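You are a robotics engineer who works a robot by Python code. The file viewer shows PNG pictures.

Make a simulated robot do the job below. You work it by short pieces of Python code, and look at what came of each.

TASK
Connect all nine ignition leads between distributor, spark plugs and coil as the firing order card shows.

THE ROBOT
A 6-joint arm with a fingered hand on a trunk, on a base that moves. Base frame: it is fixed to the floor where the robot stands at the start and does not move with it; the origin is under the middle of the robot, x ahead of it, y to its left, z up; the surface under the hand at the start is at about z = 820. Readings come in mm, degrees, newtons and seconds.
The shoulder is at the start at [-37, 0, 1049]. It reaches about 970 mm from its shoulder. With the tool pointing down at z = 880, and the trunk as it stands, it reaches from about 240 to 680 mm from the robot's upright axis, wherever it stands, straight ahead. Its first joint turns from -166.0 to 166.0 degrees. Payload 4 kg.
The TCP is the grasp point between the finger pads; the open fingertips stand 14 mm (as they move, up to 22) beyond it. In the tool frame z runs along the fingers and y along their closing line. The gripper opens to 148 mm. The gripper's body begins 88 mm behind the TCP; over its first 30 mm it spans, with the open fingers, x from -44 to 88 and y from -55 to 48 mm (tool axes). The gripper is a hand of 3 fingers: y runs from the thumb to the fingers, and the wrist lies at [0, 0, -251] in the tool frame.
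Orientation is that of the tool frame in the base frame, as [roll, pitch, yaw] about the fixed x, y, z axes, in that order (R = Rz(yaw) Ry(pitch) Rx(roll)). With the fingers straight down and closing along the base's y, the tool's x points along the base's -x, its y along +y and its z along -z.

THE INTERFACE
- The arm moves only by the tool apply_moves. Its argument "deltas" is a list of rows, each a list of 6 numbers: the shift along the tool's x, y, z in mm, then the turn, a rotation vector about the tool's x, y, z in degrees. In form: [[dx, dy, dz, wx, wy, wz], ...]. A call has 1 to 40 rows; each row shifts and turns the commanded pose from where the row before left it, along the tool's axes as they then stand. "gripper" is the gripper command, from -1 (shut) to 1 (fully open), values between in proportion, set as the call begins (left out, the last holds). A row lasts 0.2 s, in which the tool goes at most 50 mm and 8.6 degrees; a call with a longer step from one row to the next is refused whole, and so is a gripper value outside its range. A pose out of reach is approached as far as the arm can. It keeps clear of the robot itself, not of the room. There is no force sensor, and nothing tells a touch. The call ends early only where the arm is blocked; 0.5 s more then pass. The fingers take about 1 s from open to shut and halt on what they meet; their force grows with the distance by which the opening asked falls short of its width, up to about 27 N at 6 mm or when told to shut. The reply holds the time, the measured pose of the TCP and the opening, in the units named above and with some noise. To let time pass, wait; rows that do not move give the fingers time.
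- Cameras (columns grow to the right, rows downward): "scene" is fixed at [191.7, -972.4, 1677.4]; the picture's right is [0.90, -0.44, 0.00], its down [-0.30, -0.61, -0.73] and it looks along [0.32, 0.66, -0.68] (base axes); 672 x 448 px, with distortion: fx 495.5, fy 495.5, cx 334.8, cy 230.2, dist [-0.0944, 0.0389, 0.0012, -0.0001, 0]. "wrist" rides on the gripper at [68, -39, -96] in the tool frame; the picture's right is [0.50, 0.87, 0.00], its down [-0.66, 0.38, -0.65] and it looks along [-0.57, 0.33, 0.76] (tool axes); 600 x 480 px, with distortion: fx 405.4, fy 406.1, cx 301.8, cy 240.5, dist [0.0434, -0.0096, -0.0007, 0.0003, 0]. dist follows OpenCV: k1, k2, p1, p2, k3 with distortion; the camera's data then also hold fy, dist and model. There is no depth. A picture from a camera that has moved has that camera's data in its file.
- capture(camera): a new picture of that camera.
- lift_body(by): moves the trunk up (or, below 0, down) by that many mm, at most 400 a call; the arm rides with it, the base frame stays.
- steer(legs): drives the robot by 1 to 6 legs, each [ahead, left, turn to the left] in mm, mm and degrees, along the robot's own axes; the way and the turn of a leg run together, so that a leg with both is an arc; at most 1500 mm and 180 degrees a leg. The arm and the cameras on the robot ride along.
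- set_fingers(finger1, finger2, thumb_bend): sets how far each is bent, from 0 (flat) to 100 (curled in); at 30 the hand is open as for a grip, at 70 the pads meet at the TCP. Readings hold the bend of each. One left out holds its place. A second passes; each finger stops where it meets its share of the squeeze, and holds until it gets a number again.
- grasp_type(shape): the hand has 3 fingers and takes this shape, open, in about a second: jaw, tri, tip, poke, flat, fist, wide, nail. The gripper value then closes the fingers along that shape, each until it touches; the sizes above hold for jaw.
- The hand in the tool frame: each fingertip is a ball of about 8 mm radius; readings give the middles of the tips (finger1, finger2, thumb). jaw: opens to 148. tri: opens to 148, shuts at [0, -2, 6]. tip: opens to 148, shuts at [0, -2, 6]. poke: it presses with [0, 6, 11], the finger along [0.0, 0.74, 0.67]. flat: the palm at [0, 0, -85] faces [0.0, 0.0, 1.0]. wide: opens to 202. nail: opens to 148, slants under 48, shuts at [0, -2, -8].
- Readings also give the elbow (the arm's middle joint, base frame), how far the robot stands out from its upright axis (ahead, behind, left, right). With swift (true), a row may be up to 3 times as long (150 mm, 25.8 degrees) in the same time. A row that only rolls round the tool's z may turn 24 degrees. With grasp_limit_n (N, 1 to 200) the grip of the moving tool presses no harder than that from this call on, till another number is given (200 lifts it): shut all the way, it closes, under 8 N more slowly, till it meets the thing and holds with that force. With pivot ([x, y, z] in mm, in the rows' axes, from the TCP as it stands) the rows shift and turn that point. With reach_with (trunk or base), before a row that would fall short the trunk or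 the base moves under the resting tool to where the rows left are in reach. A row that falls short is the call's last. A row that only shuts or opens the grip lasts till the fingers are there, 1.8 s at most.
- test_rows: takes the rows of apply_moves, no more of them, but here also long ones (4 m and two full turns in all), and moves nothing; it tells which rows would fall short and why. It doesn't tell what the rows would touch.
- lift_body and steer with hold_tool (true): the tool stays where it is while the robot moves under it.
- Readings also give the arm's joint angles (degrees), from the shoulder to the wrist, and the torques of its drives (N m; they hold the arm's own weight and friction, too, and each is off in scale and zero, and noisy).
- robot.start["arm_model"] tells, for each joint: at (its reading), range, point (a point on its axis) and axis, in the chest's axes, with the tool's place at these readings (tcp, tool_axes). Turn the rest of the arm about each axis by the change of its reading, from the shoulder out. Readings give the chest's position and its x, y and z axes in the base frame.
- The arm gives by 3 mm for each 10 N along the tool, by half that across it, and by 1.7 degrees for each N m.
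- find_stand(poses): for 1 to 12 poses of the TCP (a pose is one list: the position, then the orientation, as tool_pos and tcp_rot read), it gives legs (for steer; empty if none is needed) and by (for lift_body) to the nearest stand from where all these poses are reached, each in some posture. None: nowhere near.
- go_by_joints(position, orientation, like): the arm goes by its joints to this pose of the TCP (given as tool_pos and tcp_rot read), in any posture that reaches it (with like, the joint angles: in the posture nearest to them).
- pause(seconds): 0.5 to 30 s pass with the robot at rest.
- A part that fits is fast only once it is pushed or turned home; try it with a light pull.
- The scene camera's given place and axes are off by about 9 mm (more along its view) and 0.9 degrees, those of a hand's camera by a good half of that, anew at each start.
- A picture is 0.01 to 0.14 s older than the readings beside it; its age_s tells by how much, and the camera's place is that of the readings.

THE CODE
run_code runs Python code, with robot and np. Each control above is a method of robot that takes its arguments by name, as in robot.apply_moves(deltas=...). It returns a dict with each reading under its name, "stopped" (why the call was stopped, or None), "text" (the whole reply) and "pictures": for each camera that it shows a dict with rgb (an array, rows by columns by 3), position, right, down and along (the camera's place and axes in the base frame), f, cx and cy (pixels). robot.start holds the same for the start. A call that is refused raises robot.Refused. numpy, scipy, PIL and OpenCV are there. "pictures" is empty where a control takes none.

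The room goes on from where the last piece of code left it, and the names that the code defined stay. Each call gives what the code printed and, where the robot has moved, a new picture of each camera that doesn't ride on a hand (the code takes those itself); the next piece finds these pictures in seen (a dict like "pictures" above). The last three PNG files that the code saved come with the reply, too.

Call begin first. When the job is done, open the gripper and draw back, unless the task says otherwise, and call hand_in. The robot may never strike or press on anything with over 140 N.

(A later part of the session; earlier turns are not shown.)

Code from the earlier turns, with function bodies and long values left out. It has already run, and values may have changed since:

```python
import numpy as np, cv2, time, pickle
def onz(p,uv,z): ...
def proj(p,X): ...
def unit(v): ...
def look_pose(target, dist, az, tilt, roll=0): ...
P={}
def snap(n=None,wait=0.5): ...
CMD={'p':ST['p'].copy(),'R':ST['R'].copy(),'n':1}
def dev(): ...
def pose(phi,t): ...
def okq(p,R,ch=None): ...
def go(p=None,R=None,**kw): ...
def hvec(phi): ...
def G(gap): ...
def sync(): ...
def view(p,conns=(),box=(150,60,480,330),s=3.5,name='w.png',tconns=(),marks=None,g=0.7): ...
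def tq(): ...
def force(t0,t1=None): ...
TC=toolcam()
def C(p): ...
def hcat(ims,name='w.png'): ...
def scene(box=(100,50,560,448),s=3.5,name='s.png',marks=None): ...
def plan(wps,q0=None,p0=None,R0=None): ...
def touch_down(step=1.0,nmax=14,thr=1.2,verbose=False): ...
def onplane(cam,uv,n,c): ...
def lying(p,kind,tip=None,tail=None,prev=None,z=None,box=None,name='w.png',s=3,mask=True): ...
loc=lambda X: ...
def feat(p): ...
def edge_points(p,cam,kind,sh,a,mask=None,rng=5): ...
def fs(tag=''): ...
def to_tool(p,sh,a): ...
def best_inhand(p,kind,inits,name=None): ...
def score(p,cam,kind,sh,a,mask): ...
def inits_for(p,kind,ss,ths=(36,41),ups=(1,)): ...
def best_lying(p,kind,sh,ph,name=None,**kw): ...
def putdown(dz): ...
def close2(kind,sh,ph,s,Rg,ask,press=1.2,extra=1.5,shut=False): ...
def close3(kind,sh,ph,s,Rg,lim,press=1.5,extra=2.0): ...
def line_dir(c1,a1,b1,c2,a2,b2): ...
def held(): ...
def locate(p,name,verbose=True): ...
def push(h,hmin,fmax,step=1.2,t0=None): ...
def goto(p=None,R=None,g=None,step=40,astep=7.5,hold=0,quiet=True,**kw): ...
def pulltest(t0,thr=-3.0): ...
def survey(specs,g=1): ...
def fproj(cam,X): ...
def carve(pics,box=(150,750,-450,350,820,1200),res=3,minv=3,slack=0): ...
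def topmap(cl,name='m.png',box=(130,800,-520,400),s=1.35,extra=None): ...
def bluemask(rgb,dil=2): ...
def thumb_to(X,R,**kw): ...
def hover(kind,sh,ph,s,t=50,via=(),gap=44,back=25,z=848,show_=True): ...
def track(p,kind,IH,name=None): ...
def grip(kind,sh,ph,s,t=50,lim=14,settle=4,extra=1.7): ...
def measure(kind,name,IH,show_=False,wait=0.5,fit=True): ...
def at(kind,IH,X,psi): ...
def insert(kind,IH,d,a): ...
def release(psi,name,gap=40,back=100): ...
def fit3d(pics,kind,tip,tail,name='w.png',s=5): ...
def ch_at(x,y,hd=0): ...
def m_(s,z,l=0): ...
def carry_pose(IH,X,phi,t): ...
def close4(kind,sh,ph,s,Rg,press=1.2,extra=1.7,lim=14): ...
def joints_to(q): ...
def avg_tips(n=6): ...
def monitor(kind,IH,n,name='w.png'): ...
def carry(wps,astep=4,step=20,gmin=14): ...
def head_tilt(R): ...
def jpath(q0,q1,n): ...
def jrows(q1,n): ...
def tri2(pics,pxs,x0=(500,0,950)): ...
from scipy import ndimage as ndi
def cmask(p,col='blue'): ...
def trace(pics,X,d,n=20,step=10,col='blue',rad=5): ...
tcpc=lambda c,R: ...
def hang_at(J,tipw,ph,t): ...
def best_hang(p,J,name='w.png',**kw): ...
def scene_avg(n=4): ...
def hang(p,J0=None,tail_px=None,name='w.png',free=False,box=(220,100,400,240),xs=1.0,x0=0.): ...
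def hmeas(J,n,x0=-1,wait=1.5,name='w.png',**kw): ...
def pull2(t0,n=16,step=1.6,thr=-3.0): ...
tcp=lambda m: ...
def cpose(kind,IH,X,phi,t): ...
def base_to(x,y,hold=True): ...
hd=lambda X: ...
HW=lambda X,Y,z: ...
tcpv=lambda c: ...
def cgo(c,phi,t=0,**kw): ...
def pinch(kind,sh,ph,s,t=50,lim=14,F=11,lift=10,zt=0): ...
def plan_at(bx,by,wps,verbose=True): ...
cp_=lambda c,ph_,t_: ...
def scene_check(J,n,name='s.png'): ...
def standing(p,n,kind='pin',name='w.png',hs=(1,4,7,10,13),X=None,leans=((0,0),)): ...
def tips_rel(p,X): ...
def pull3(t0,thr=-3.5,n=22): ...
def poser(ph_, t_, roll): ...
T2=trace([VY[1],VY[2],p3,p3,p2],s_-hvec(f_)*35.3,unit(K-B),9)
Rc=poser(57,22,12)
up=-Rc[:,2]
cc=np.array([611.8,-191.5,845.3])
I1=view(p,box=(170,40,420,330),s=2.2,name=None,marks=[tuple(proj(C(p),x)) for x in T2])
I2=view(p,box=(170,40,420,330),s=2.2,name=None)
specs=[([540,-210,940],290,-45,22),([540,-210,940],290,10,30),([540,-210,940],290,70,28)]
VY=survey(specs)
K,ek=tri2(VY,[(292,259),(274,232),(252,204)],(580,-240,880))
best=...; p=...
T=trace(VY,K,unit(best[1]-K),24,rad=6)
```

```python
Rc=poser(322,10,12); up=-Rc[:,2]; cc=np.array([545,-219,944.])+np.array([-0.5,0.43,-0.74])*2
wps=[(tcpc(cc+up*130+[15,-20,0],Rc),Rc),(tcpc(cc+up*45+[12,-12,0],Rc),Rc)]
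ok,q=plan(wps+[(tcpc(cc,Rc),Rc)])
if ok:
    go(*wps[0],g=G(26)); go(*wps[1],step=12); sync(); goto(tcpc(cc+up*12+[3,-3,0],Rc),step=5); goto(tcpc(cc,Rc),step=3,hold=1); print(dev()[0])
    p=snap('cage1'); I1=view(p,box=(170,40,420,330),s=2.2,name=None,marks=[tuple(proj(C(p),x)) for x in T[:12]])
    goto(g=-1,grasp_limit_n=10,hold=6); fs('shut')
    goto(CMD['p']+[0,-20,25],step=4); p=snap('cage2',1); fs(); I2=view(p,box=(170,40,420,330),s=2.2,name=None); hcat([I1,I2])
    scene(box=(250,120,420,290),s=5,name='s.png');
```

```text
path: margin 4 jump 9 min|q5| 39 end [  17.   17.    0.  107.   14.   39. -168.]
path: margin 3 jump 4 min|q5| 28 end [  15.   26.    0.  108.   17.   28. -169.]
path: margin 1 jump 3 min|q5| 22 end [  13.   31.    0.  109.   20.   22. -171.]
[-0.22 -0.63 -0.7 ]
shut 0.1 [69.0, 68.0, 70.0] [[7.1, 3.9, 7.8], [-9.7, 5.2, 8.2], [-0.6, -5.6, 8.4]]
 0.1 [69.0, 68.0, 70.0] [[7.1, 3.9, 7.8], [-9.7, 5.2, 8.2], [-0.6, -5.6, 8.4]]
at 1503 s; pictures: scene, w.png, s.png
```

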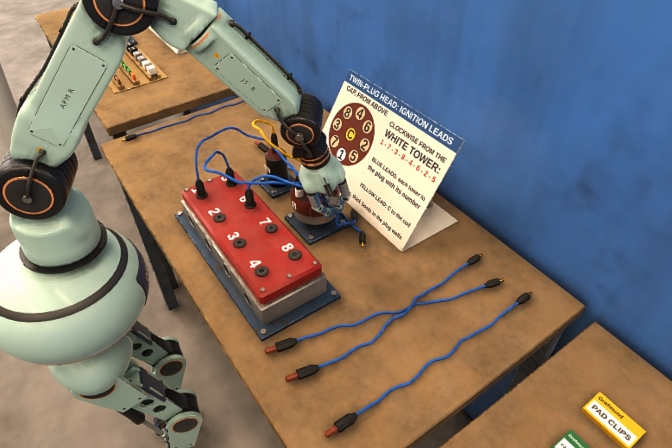

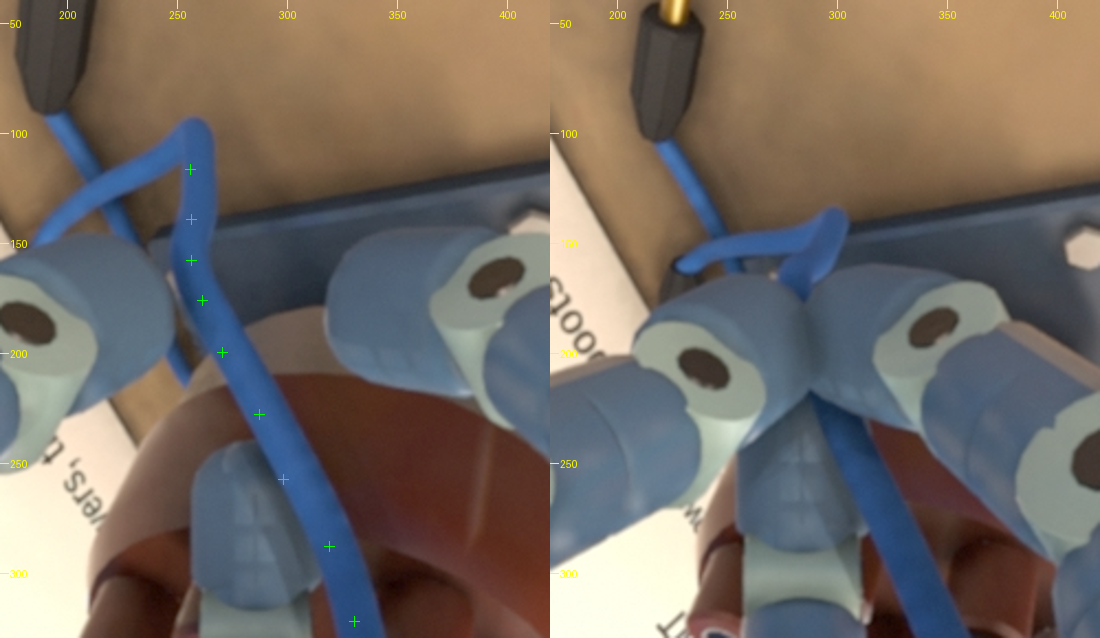

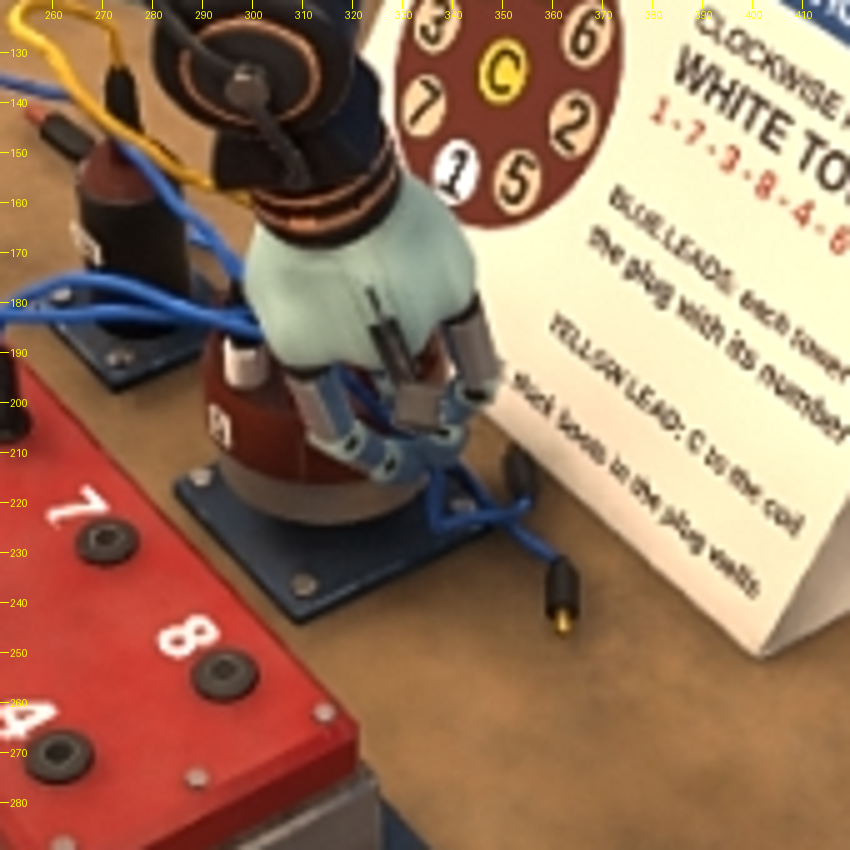

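```python
goto(*cp_([545,-285,985],305,38),step=6,astep=2); sync()
goto(g=G(4),hold=3); fs()
ims=[];dirv=unit(np.array([150,-260,-15.]))
goto(CMD['p']+dirv*4); t0=tq(); out=[]
for i in range(8):
    goto(CMD['p']+dirv*8,step=4); F=force(t0); out.append('%.1f'%(F@dirv))
    if i%4==3: ims.append(view(snap('sl'),box=(150,20,420,330),s=1.9,name=None))
    if F@dirv<-4.5: break
print(out); fs(); ims.append(view(snap('sl'),box=(150,20,420,330),s=1.9,name=None)); hcat(ims)
scene(box=(220,140,420,330),s=4.5,name='s.png');
```

```text
4.2 [68.0, 68.0, 69.0] [[9.8, 6.1, 6.1], [-9.8, 5.2, 6.3], [0.2, -10.7, 6.6]]
['-3.5', '-7.8']
 5.7 [68.0, 68.0, 68.0] [[9.2, 7.0, 5.9], [-9.4, 6.7, 5.8], [-0.1, -10.0, 5.3]]
at 1512 s; pictures: scene, w.png, s.png
```

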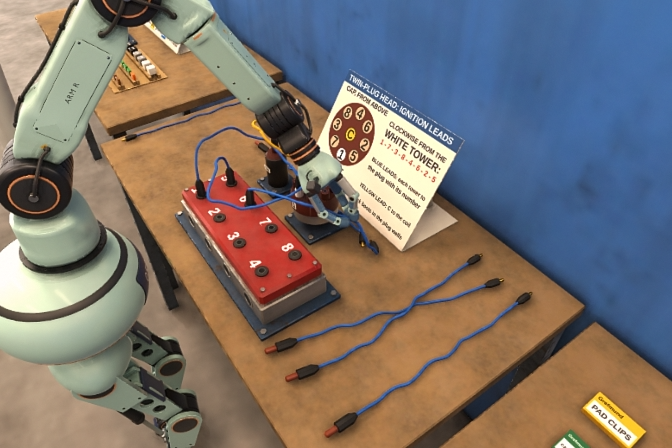

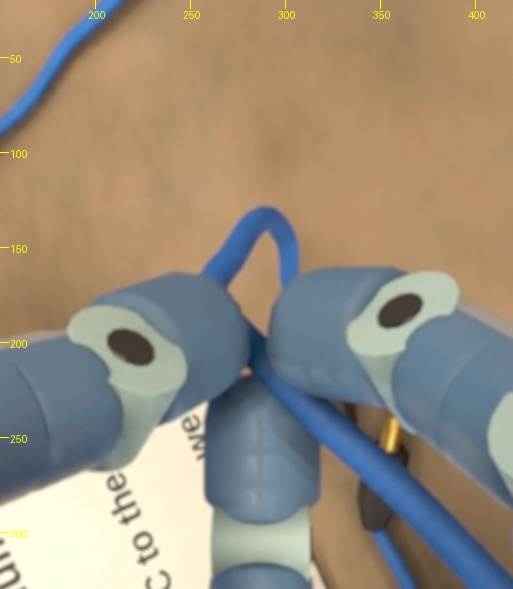

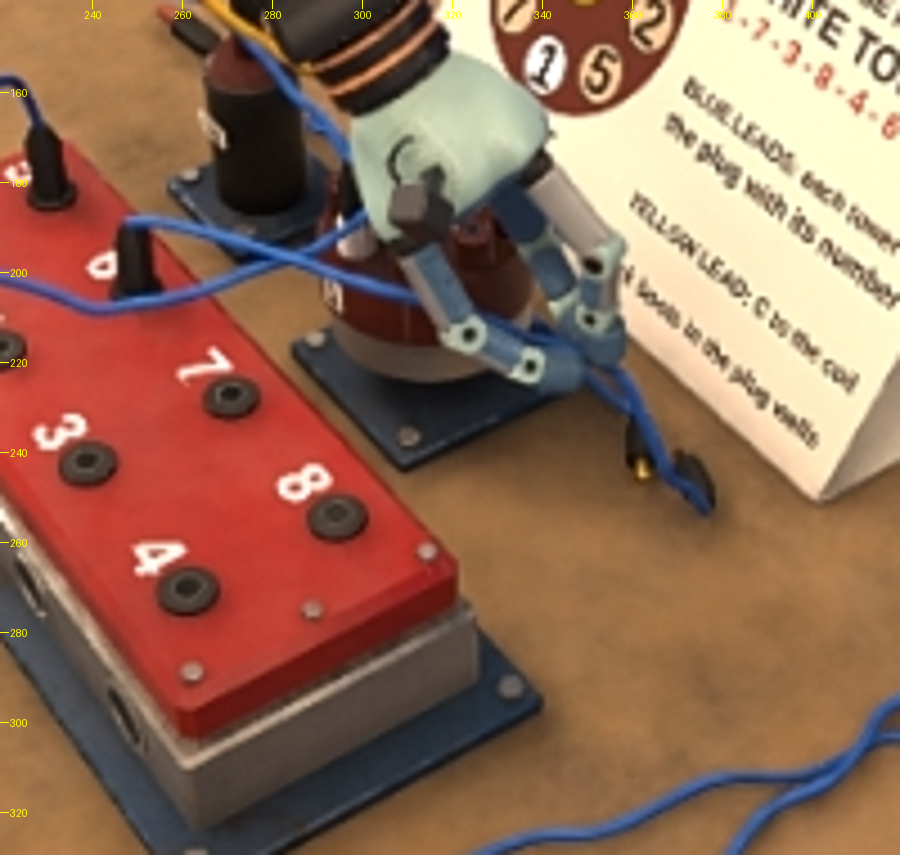

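```python
goto(CMD['p']-dirv*18,step=5); goto(g=G(10),hold=3); fs()
goto(CMD['p']+dirv*3); t0=tq(); out=[]
for i in range(12):
    goto(CMD['p']+dirv*4,step=4); F=force(t0); out.append('%.1f'%(F@dirv))
    if F@dirv<-3: break
print(out); fs(); view(snap('sl'),box=(150,20,420,330),s=2.5)
scene(box=(220,140,420,330),s=4.5,name='s.png');
```

```text
9.5 [68.0, 68.0, 68.0] [[11.4, 7.0, 5.0], [-10.5, 7.4, 4.2], [0.5, -13.0, 5.6]]
['1.2', '2.2', '1.8', '1.4', '1.7', '1.7', '2.2', '1.0', '1.5', '2.0', '0.9', '3.2']
 9.9 [67.0, 67.0, 68.0] [[10.9, 6.2, 6.0], [-12.0, 5.6, 6.3], [0.5, -13.0, 5.6]]
at 1523 s; pictures: scene, w.png, s.png
```

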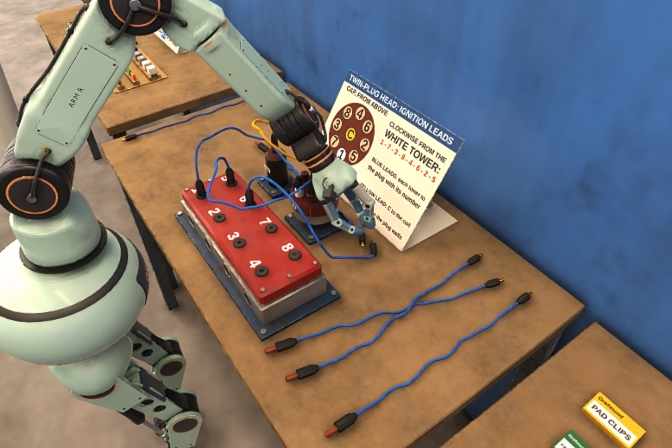

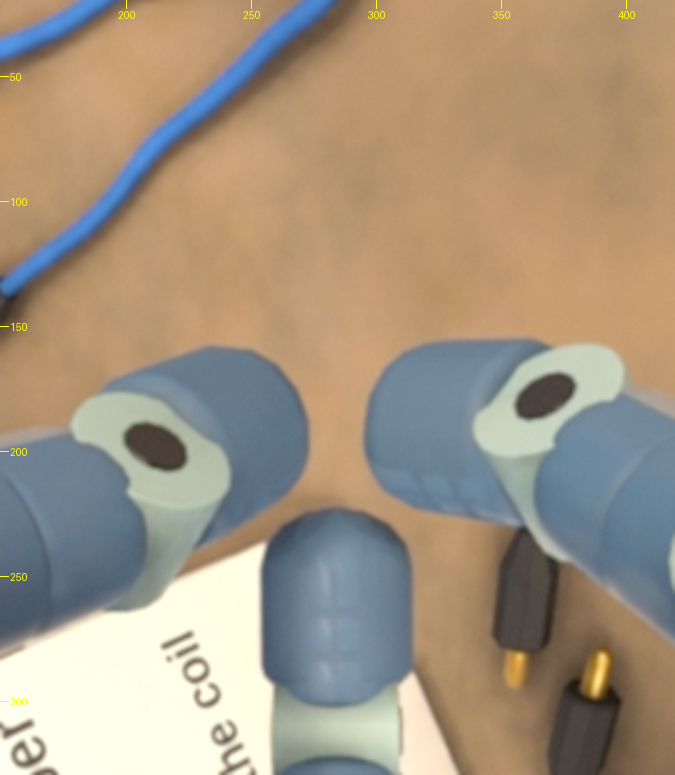

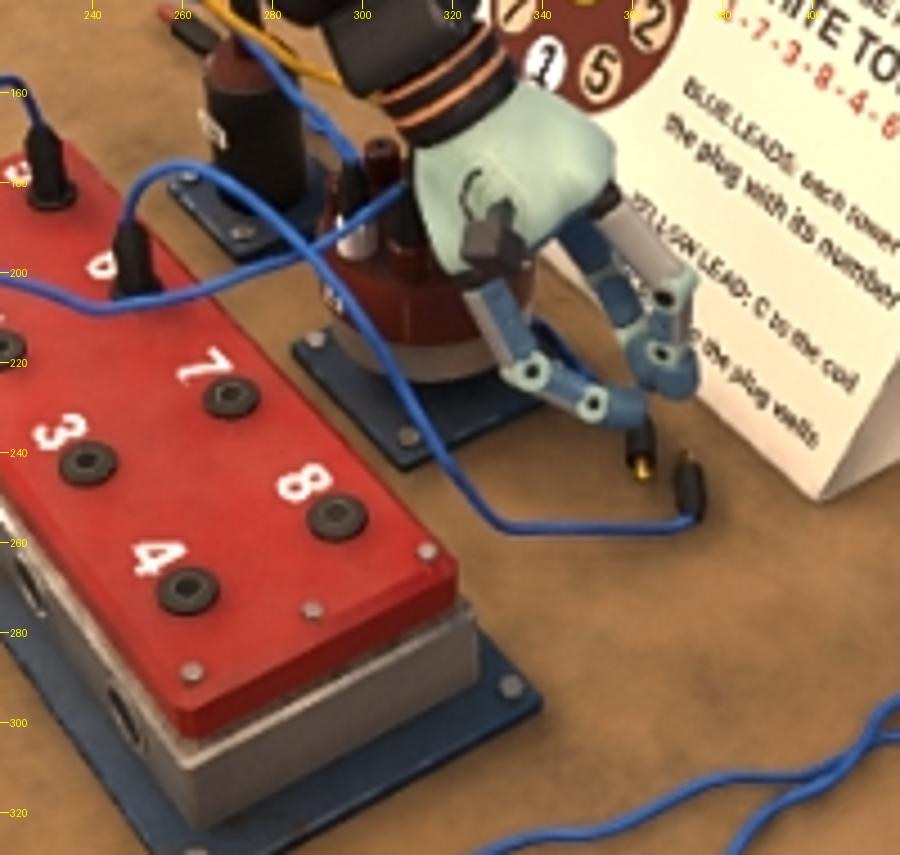

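```python
go(CMD['p']+[0,-10,120],pose(290,15),g=1,grasp_limit_n=200)
specs=[([590,-305,840],270,50,25),([590,-305,840],270,-10,22),([590,-305,840],280,-70,20)]
for s_ in specs:
    p_,R_=look_pose(*s_); print(np.round(p_),okq(p_,R_))
specs=[([590,-315,840],330,60,25),([590,-315,840],330,0,22),([590,-315,840],350,-70,15)]
VY=survey(specs)
hcat([view(p,box=(150,110,450,380),s=1.7,name=None,g=0.8) for p in VY])
```

```text
[ 548. -355.  971.]   77/  61/-118
[ 533. -295.  974.]   70/  76/ -66
[ 570. -252.  986.]   71/  72/ -17
at 1532 s; pictures: scene, w.png
```

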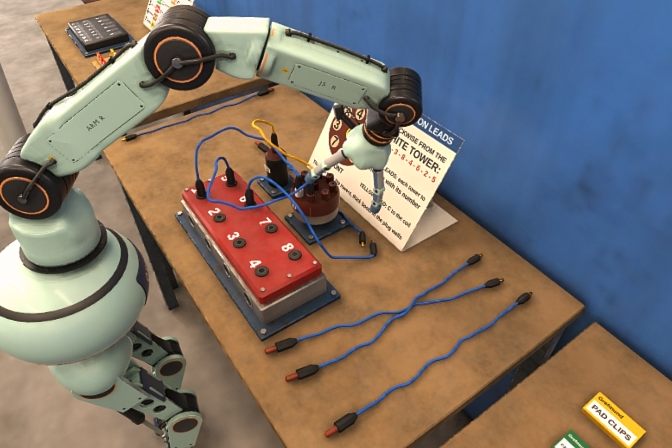

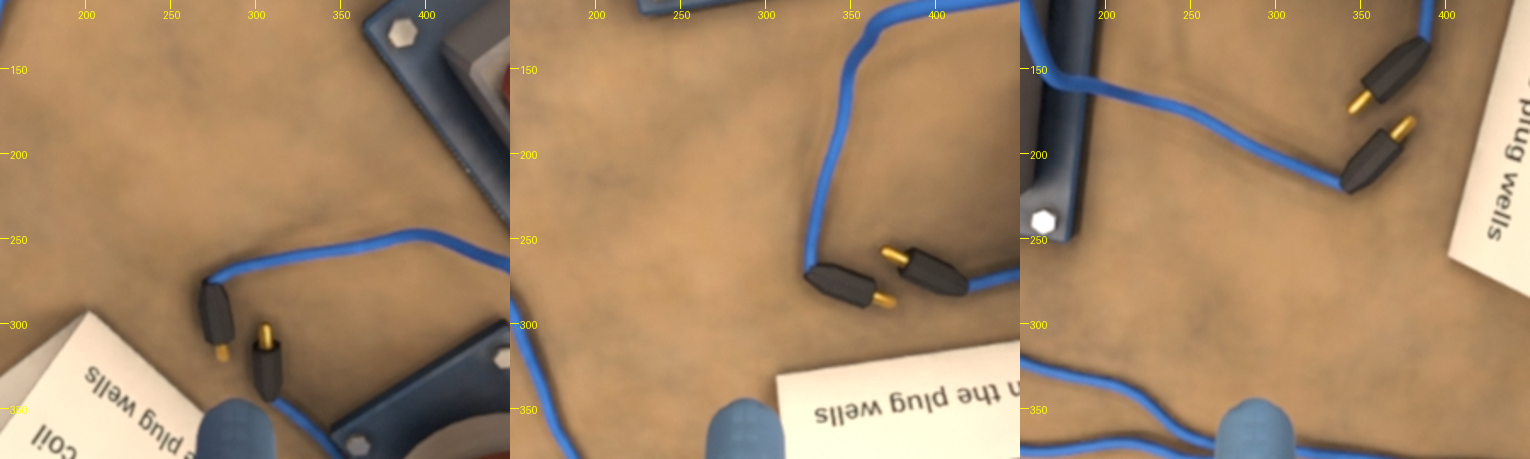

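```python
A,ea=tri2(VY,[(281,321),(376,287.5),(381,179)],(630,-270,830));B,eb=tri2(VY,[(274,275),(325,268),(340,219)],(620,-300,830));print(A,ea,B,eb)
K,ek=tri2(VY,[(395,248),(356,135),(175,157)],(520,-280,860)); print('kink',K,ek)
sh6,ph6=lying(VY[1],'pin',tip=(376,287.5),tail=(325,268),name=None,mask=False)
T=trace(VY,sh6-hvec(ph6)*35.3,unit(K-B),16); print(np.round(T,1))
```

```text
[ 643.14 -245.71  831.86] 1.2 [ 623.46 -290.06  831.19] 0.6
kink [ 504.65 -279.48  878.57] 25.1
len 49.7 lying sh [ 638.8  -257.53  827.8 ] ph 67.4 res 0.13 n 154
[[ 625.2 -290.1  827.8]
 [ 615.8 -289.3  831. ]
 [ 605.4 -288.6  831.6]
 [ 595.9 -287.7  835.3]
 [ 586.4 -287.   838.2]
 [ 577.  -285.6  841.5]
 [ 568.  -284.   845.6]
 [ 558.3 -281.6  847.8]
 [ 548.8 -279.6  850.1]
 [ 539.1 -278.2  852.2]
 [ 530.  -277.9  857.5]
 [ 521.3 -278.   862.8]
 [ 514.2 -277.6  870.7]
 [ 509.1 -277.1  880.1]
 [ 505.2 -276.1  889.6]
 [ 500.8 -275.3  898.6]
 [ 496.7 -275.6  907.8]]
at 1532 s; pictures: none, as the robot has not moved
```

```python
cc=np.array([606,-288.7,831.2]); Rc=pose(356,33); up=-Rc[:,2]
seq=[cp_([590,-300,1060],40,10),cp_(cc+[0,0,90],356,30),cp_(cc+[0,0,25],356,33),cp_(cc,356,33),cp_([610,-260,960],10,25),cp_([595,-180,1040],40,25),cp_([575,-158,985],50,28)]
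for b in [(0,90),(10,40),(-10,150)]: plan_at(*b,seq)
go([560,-290,1080],pose(90,5),g=G(26)); base_to(0,85)
ok,q=plan(seq[:3])
if ok:
    go(*seq[0]); goto(*seq[1],step=15,astep=3); goto(*seq[2],step=10,astep=2); sync(); p=snap('cage0')
    sh6,ph6=best_lying(p,'pin',sh6,ph6,name=None)
    view(p,[('pin',sh6,hvec(ph6))],box=(130,0,480,350),s=2.4,marks=[tuple(proj(C(p),x)) for x in T[:12]])
```

```text
(0, 90) margin 28 jump 11 q5 22 29/12/84/101 77/42/27/112 78/61/22/92 77/65/21/89 71/31/41/113 71/31/58/91 77/37/56/74
(10, 40) margin 42 jump 15 q5 18 52/12/72/102 87/49/22/108 88/76/18/79 87/81/18/74 82/33/35/112 81/32/53/91 87/39/51/73
(-10, 150) margin -999 jump 16 q5 29 22/12/87/99 62/36/35/117 64/48/29/104 62/50/28/102 55/28/50/114 56/29/66/91 63/34/64/75
base [2.5, 88.4, 0.0] None gap 26.1
path: margin 26 jump 5 min|q5| 83 end [ 37.  59.   0.  32.  13.  83. 102.]
path: margin 39 jump 9 min|q5| 27 end [ 37.  51.   0.  78.  43.  27. 113.]
path: margin 61 jump 11 min|q5| 22 end [37. 57.  0. 79. 62. 22. 92.]
score 45 lying sh [ 636.19 -255.52  827.8 ] ph 72.3 res 0.33 n 75
at 1548 s; pictures: scene, w.png
```

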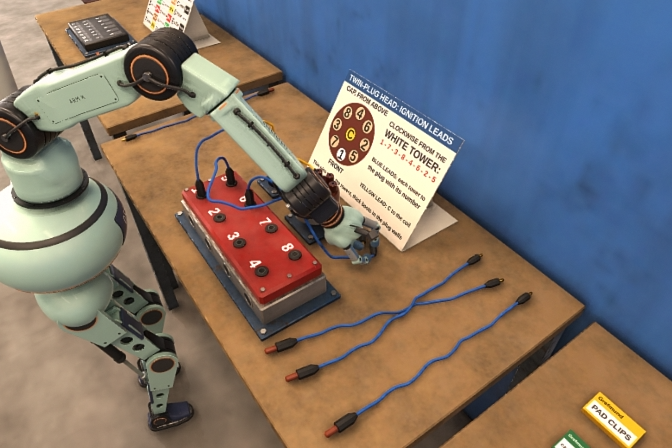

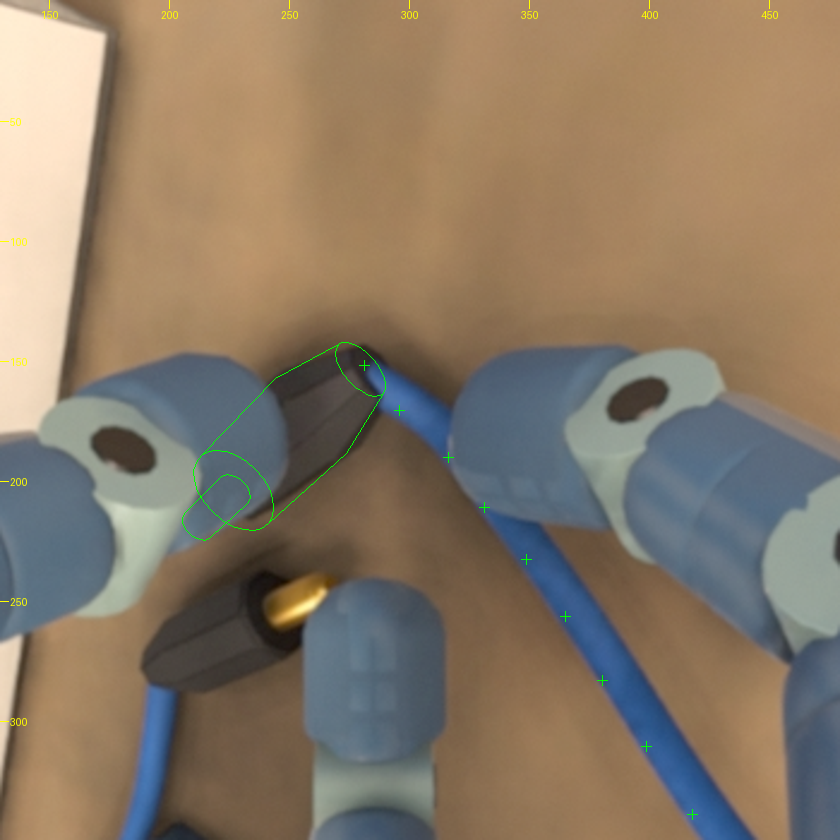

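```python
cc=np.array([605.5,-289.3,831.2])
goto(*cp_(cc+[0,0,6],356,33),g=G(22),step=5,hold=1); print(dev()[0])
F,t0=touch_down(step=1.0,thr=2.5); print(CMD['p'],F,dev()[0])
goto(CMD['p']+[0,0,-2.5],hold=1); print(force(t0)); fs()
p=snap('cage1'); I1=view(p,box=(170,40,420,330),s=2.2,name=None)
goto(g=-1,grasp_limit_n=12,hold=6); fs('shut')
goto(CMD['p']+[0,0,28],step=4); p=snap('cage2',1); fs(); I2=view(p,box=(170,40,420,330),s=2.2,name=None); hcat([I1,I2])
```

```text
[ 0.86 -1.03  1.07]
[ 602.24 -289.07  836.83] [0.73 0.03 3.35] [ 1.26 -0.53  0.97]
[-0.6   0.78  8.54]
 23.0 [65.0, 65.0, 64.0] [[15.7, 8.3, 4.9], [-16.5, 8.6, 4.8], [0.3, -19.4, 6.0]]
shut 0.0 [70.0, 70.0, 70.0] [[6.9, 2.0, 6.6], [-8.2, 1.7, 4.8], [0.4, -2.7, 5.3]]
 0.0 [70.0, 70.0, 70.0] [[6.9, 2.0, 6.6], [-8.2, 1.7, 4.8], [0.4, -2.7, 5.3]]
at 1558 s; pictures: scene, w.png
```

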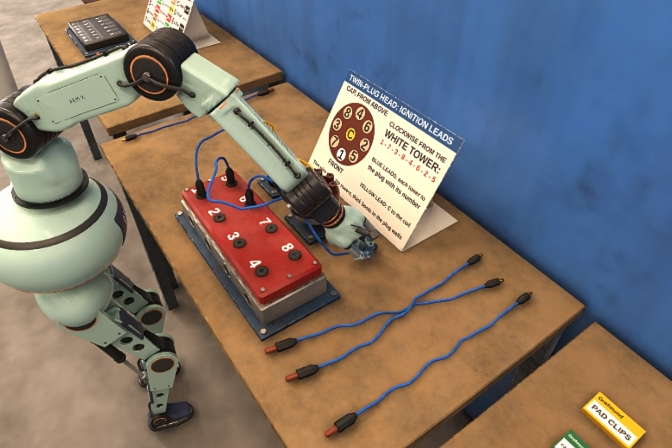

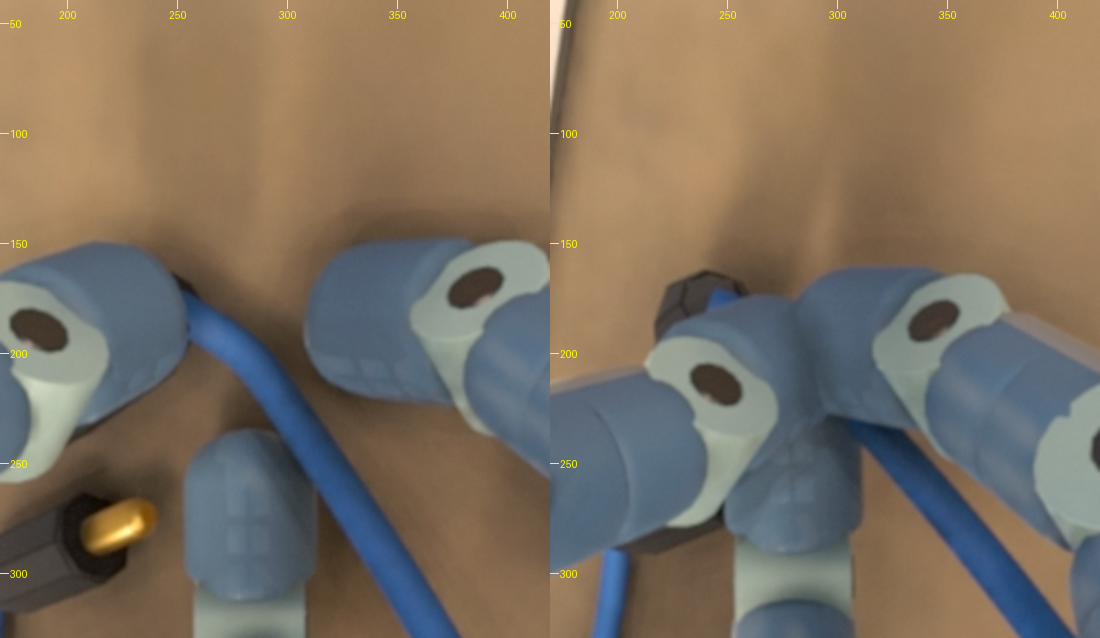

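```python
goto(CMD['p']+[0,5,45],pose(5,28),step=4,astep=1); p=snap('cage3',1.5); fs(); I1=view(p,box=(170,80,420,330),s=2.4,name=None)
p=snap('cage4',7); fs(); I2=view(p,box=(170,80,420,330),s=2.4,name=None); hcat([I1,I2])
scene(box=(290,170,420,290),s=6.5,name='s.png');
```

```text
0.0 [70.0, 70.0, 70.0] [[6.9, 2.0, 6.6], [-8.2, 1.7, 4.8], [0.4, -2.7, 5.3]]
 0.0 [70.0, 70.0, 70.0] [[6.9, 2.0, 6.6], [-8.2, 1.7, 4.8], [0.4, -2.7, 5.3]]
at 1570 s; pictures: scene, w.png, s.png
```

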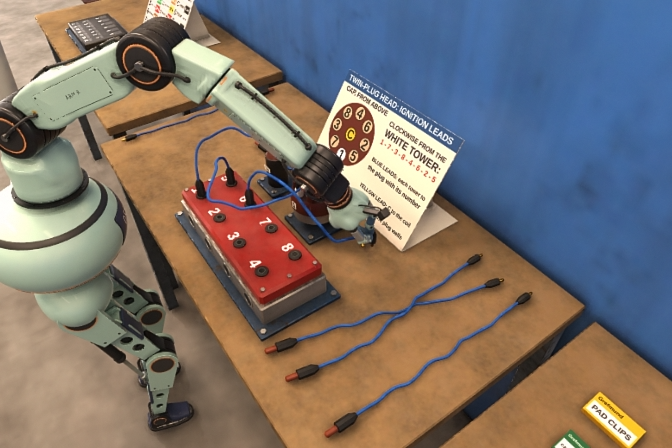

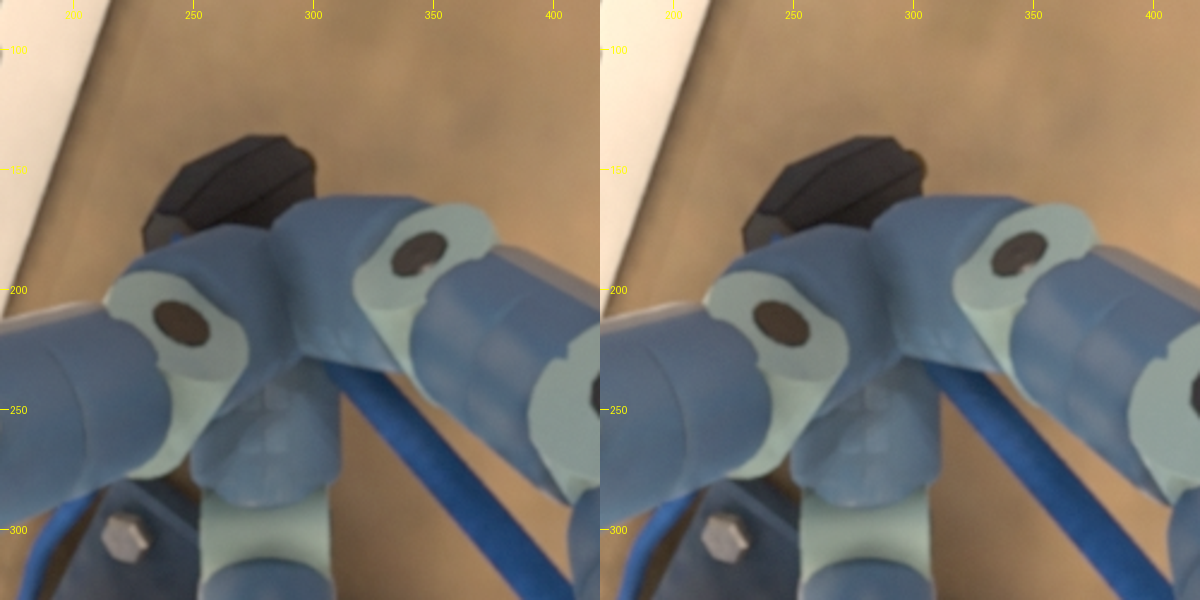

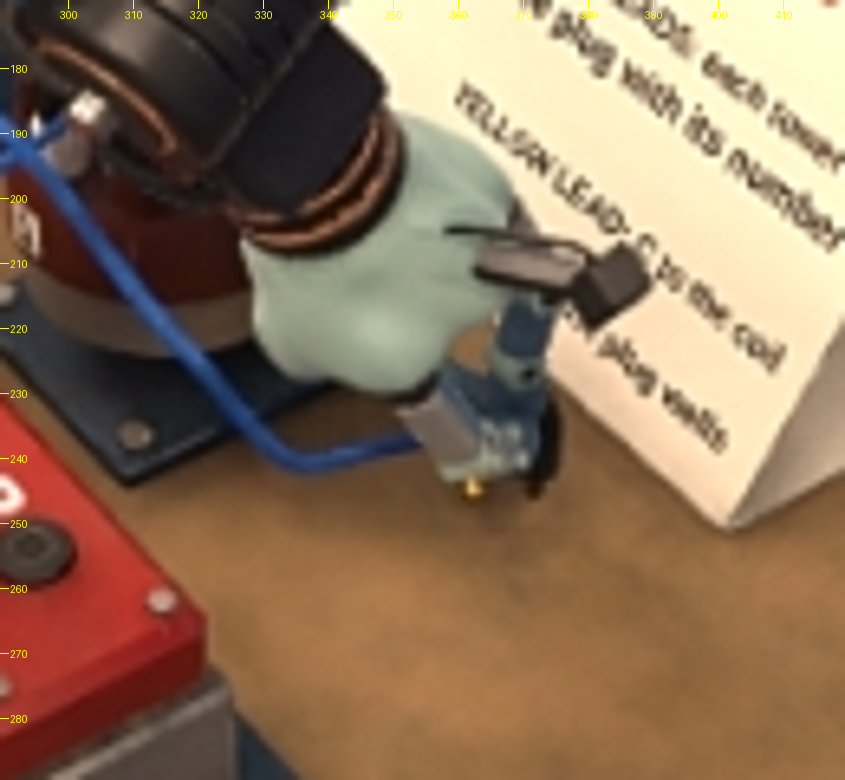

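```python
J=onplane(TC,(243,179),[1,0,0],0.); print(J)
w_=hang_at(J,P['t6']+[0,0,22],42,26)
wps=[cp_([600,-275,1010],15,25),cp_([595,-215,1050],32,25),w_]
ok,q=plan(wps)
if ok:
    for x_ in wps: goto(*x_,step=8,astep=2)
    sync(); fs(); J,d=hmeas(J,'t6',x0=0,wait=2); scene_check(J,'t6')
```

```text
[  0.   -14.66  12.87]
path: margin 62 jump 4 min|q5| 37 end [ 38.  47.   0.  68.  30.  50. 110.]
path: margin 57 jump 4 min|q5| 52 end [36. 42.  0. 70. 31. 58. 98.]
path: margin 59 jump 6 min|q5| 55 end [33. 38.  0. 81. 34. 55. 85.]
 0.0 [70.0, 70.0, 70.0] [[7.0, 3.2, 5.6], [-8.2, 1.7, 4.8], [0.4, -2.7, 5.3]]
hang J [ -0.04 -15.69   6.54] ang [-0.01  0.  ] res 0.14 n 52 score 36 tip world [ 585.12 -148.93  985.8 ]
rings [('t8', np.float64(4.42)), ('t4', np.float64(4.35)), ('t6', np.float64(4.34))] off [-0.01 -1.43  0.28] rms 0.57
tip-socket [-0.36 -2.35 28.39]
at 1580 s; pictures: scene, w.png, s.png
```

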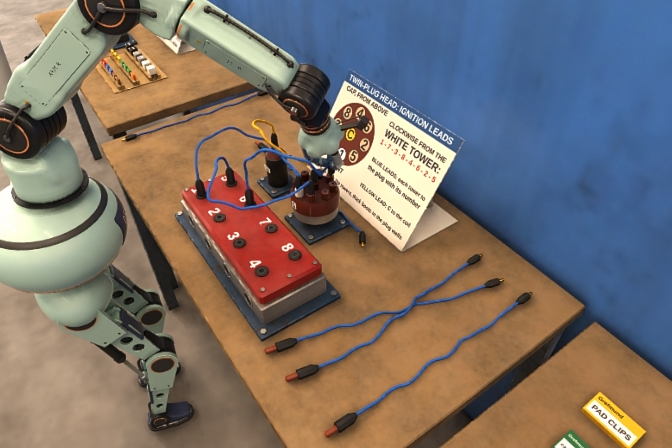

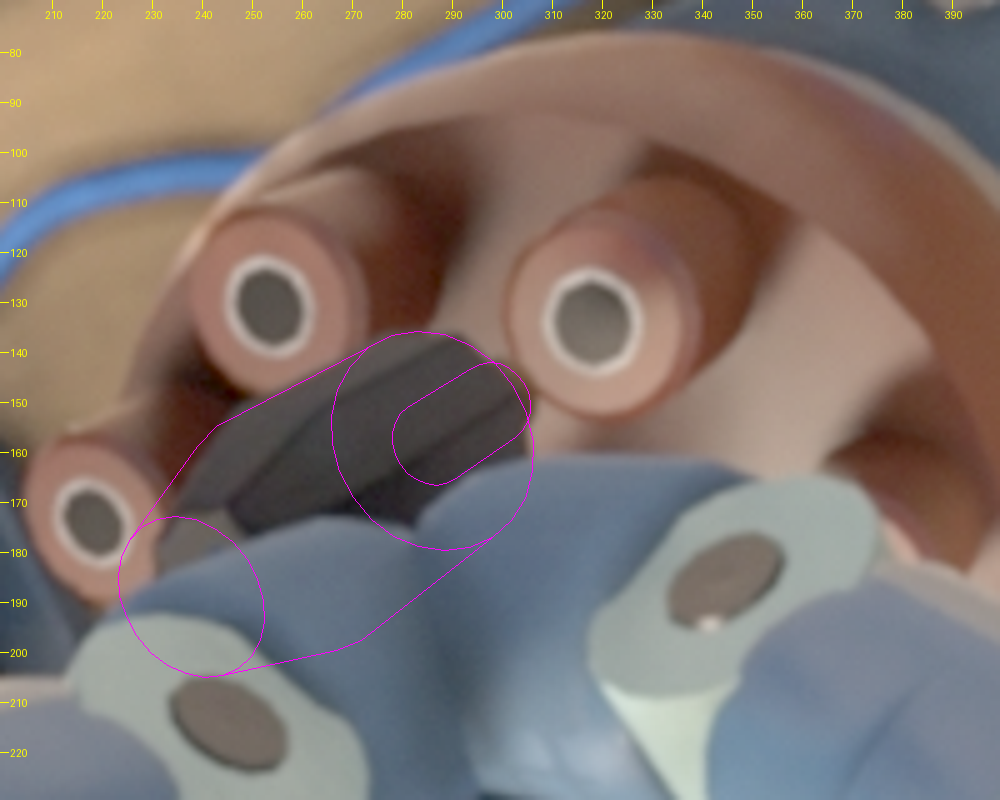

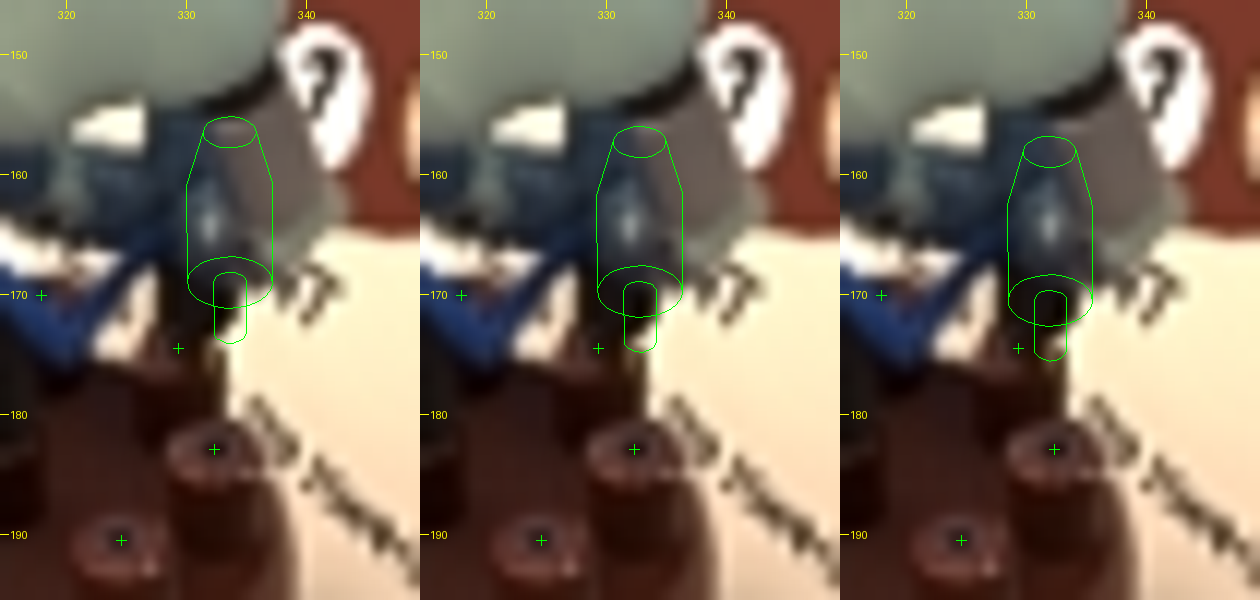

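```python
J=onplane(TC,(242,180),[1,0,0],-5.); print(J)
J,d=hmeas(J,'t6',x0=-5,wait=0.5,name=None)
goto(CMD['p']+d+[0,0,11],step=3)
J,d=hmeas(J,'t6',x0=-5); scene_check(J,'t6')
```

```text
[ -5.   -13.52  19.93]
hang J [ -5.04 -14.41  16.18] ang [-0.01  0.  ] res 0.16 n 57 score 38 tip world [ 584.08 -143.15  976.57]
rings [('t8', np.float64(4.41)), ('t4', np.float64(4.35)), ('t6', np.float64(4.34))] off [-0.05 -1.43  0.19] rms 0.55
tip-socket [-1.37  3.44 19.25]
hang J [ -5.03 -14.23  16.77] ang [-0.01 -0.  ] res 0.21 n 58 score 36 tip world [ 584.6  -145.03  967.4 ]
rings [('t8', np.float64(4.37)), ('t4', np.float64(4.34))] off [ 0.11 -1.2   0.28] rms 0.36
tip-socket [-1.    1.32 10.  ]
at 1583 s; pictures: scene, w.png, s.png
```

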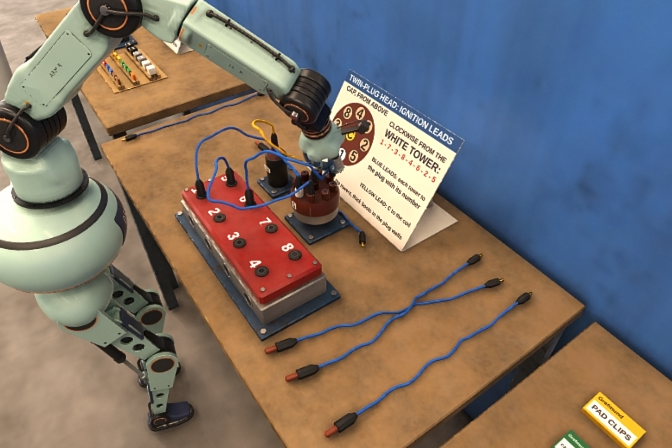

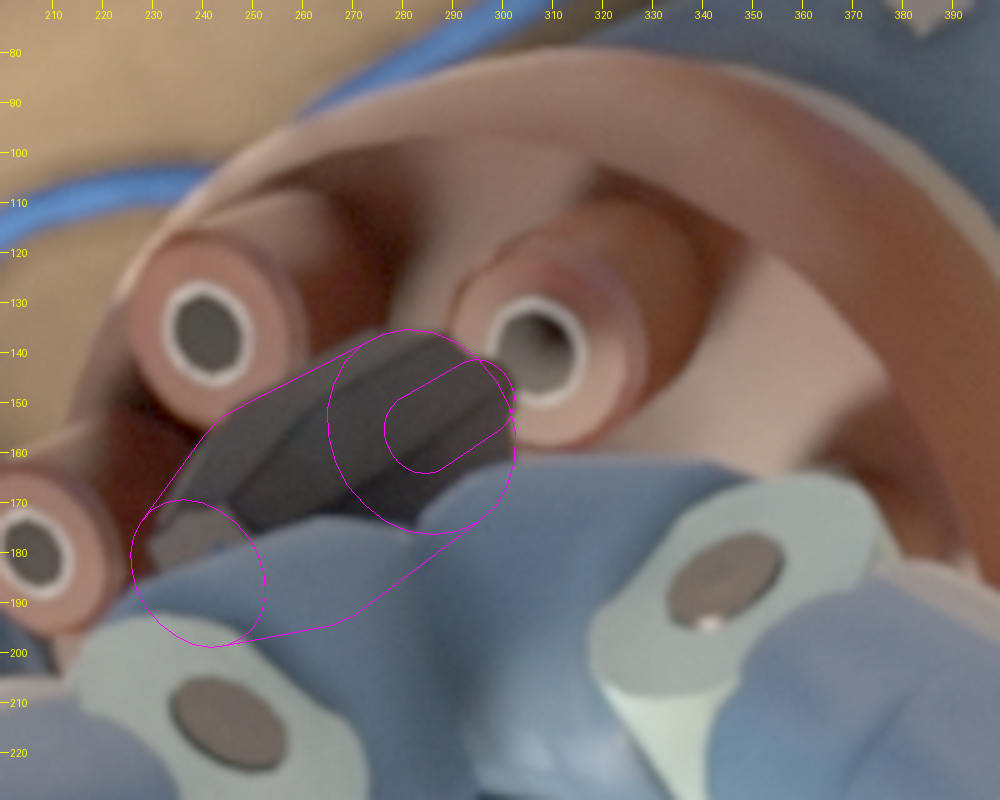

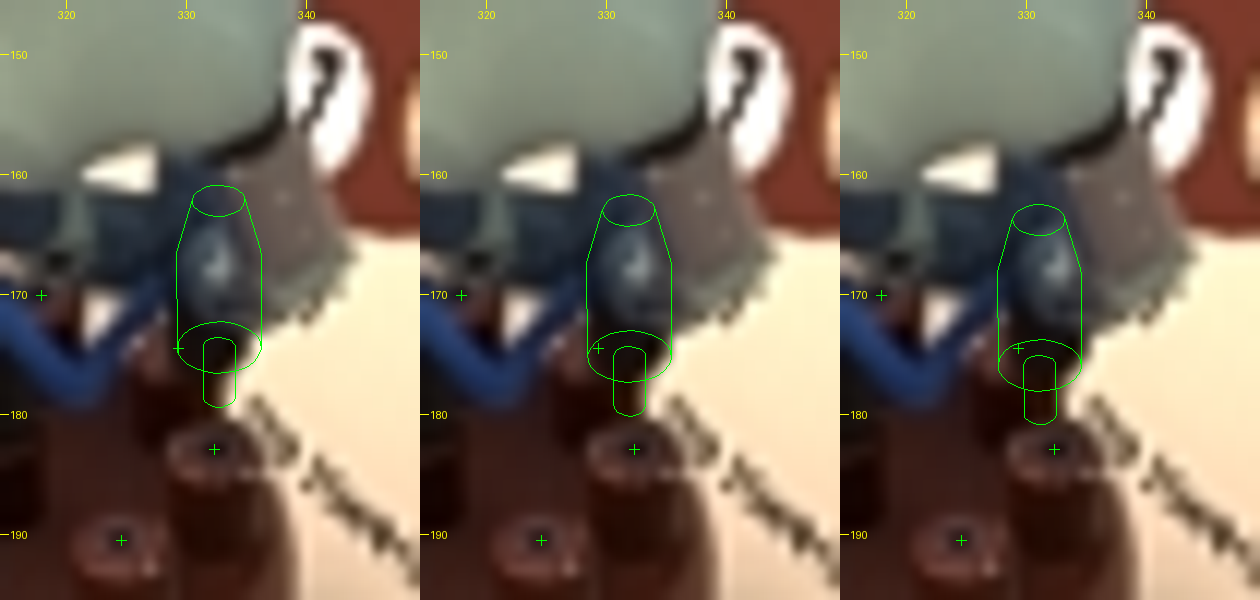

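```python
goto(CMD['p']+[1.0,-1.3,-4],step=2)
h,t0=push(6,-12,4,step=1.5)
p=snap('push1'); x,X=standing(p,'t6',hs=(7,9,11,13)); fs(); print(tips_rel(p,X))
```

```text
3.1:(-0,0,0.2) 1.6:(-0,0,0.4) 0.1:(-0,0,0.3) -1.4:(0,0,0.6) -2.9:(0,0,0.5) -4.4:(-0,0,0.7) -5.9:(0,0,1.0) -7.4:(0,-0,1.9) -8.9:(0,0,2.6) -10.4:(-0,-0,3.9) -11.9:(-0,-0,5.4)
standing: shoulder 7.6 above, lean (x,y) 2.4 -1.7 deg score 36 | others [(36, 7.6, 2.0, -2.0), (36, 7.6, 2.0, -2.0), (36, 7.6, 2.0, -2.0)]
 0.0 [70.0, 70.0, 70.0] [[7.0, 3.2, 5.6], [-8.2, 1.7, 4.8], [0.4, -2.7, 5.3]]
[[ -7.1 -22.5  41.2]
 [-16.5 -10.5  42.6]
 [ -7.6 -14.1  44.1]]
at 1592 s; pictures: scene, w.png
```

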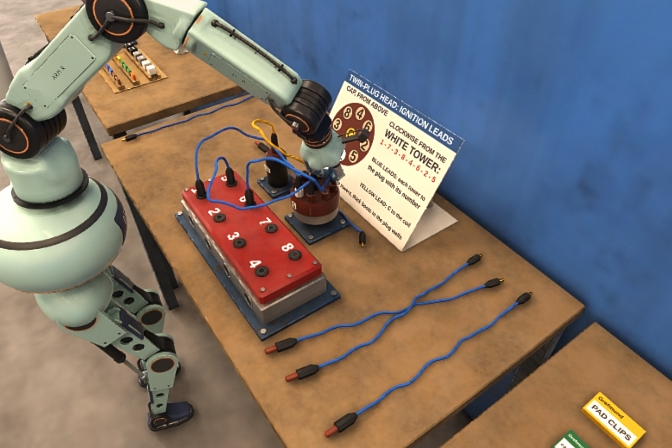

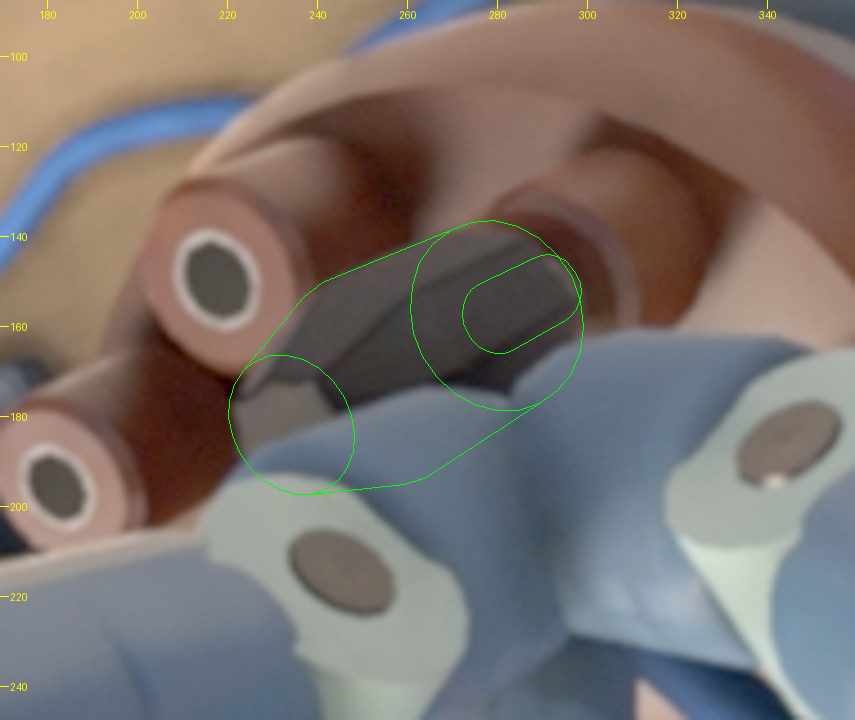

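```python
goto(CMD['p']+[-0.8,1.0,-0.5],step=2)
h,t0=push(h-.5,-22,11,step=1.2,t0=t0)
goto(CMD['p']+[0.7,1.0,-0.5],step=2)
h,t0=push(h-.5,-38,17,step=1.2,t0=t0)
p=snap('push4'); x,X=standing(p,'t6',hs=(0,2,4),X=X); fs(); print(tips_rel(p,X))
scene(box=(200,90,400,260),s=4.5,name='s.png');
```

```text
-13.6:(0,0,4.3) -14.8:(0,-0,-0.2) -16.0:(-0,0,0.2) -17.2:(-0,-0,1.0) -18.4:(0,0,0.4) -19.6:(-0,0,0.4) -20.8:(-0,-0,0.9) -22.0:(0,-0,1.0) -23.2:(-0,-0,0.8)
-24.9:(-0,0,0.5) -26.1:(-0,0,0.2) -27.3:(-1,-0,0.6) -28.5:(-0,0,0.6) -29.7:(0,-0,-0.1) -30.9:(-1,-1,1.6) -32.1:(-0,-0,0.9) -33.3:(0,-0,0.6) -34.5:(-0,0,0.9) -35.7:(1,-0,1.4) -36.9:(1,-0,2.6) -38.1:(2,-0,3.5)
standing: shoulder -0.5 above, lean (x,y) -1.6 0.7 deg score 31 | others [(31, -0.5, -2.0, 1.0), (10, 6.3, 0.0, 0.0)]
 0.0 [71.0, 71.0, 70.0] [[4.9, 2.9, 5.2], [-7.1, 2.3, 4.5], [-0.2, -1.9, 4.5]]
[[ -8.3 -18.9  16. ]
 [-16.2  -9.8  17. ]
 [ -8.7 -12.5  18.8]]
at 1603 s; pictures: scene, w.png, s.png
```

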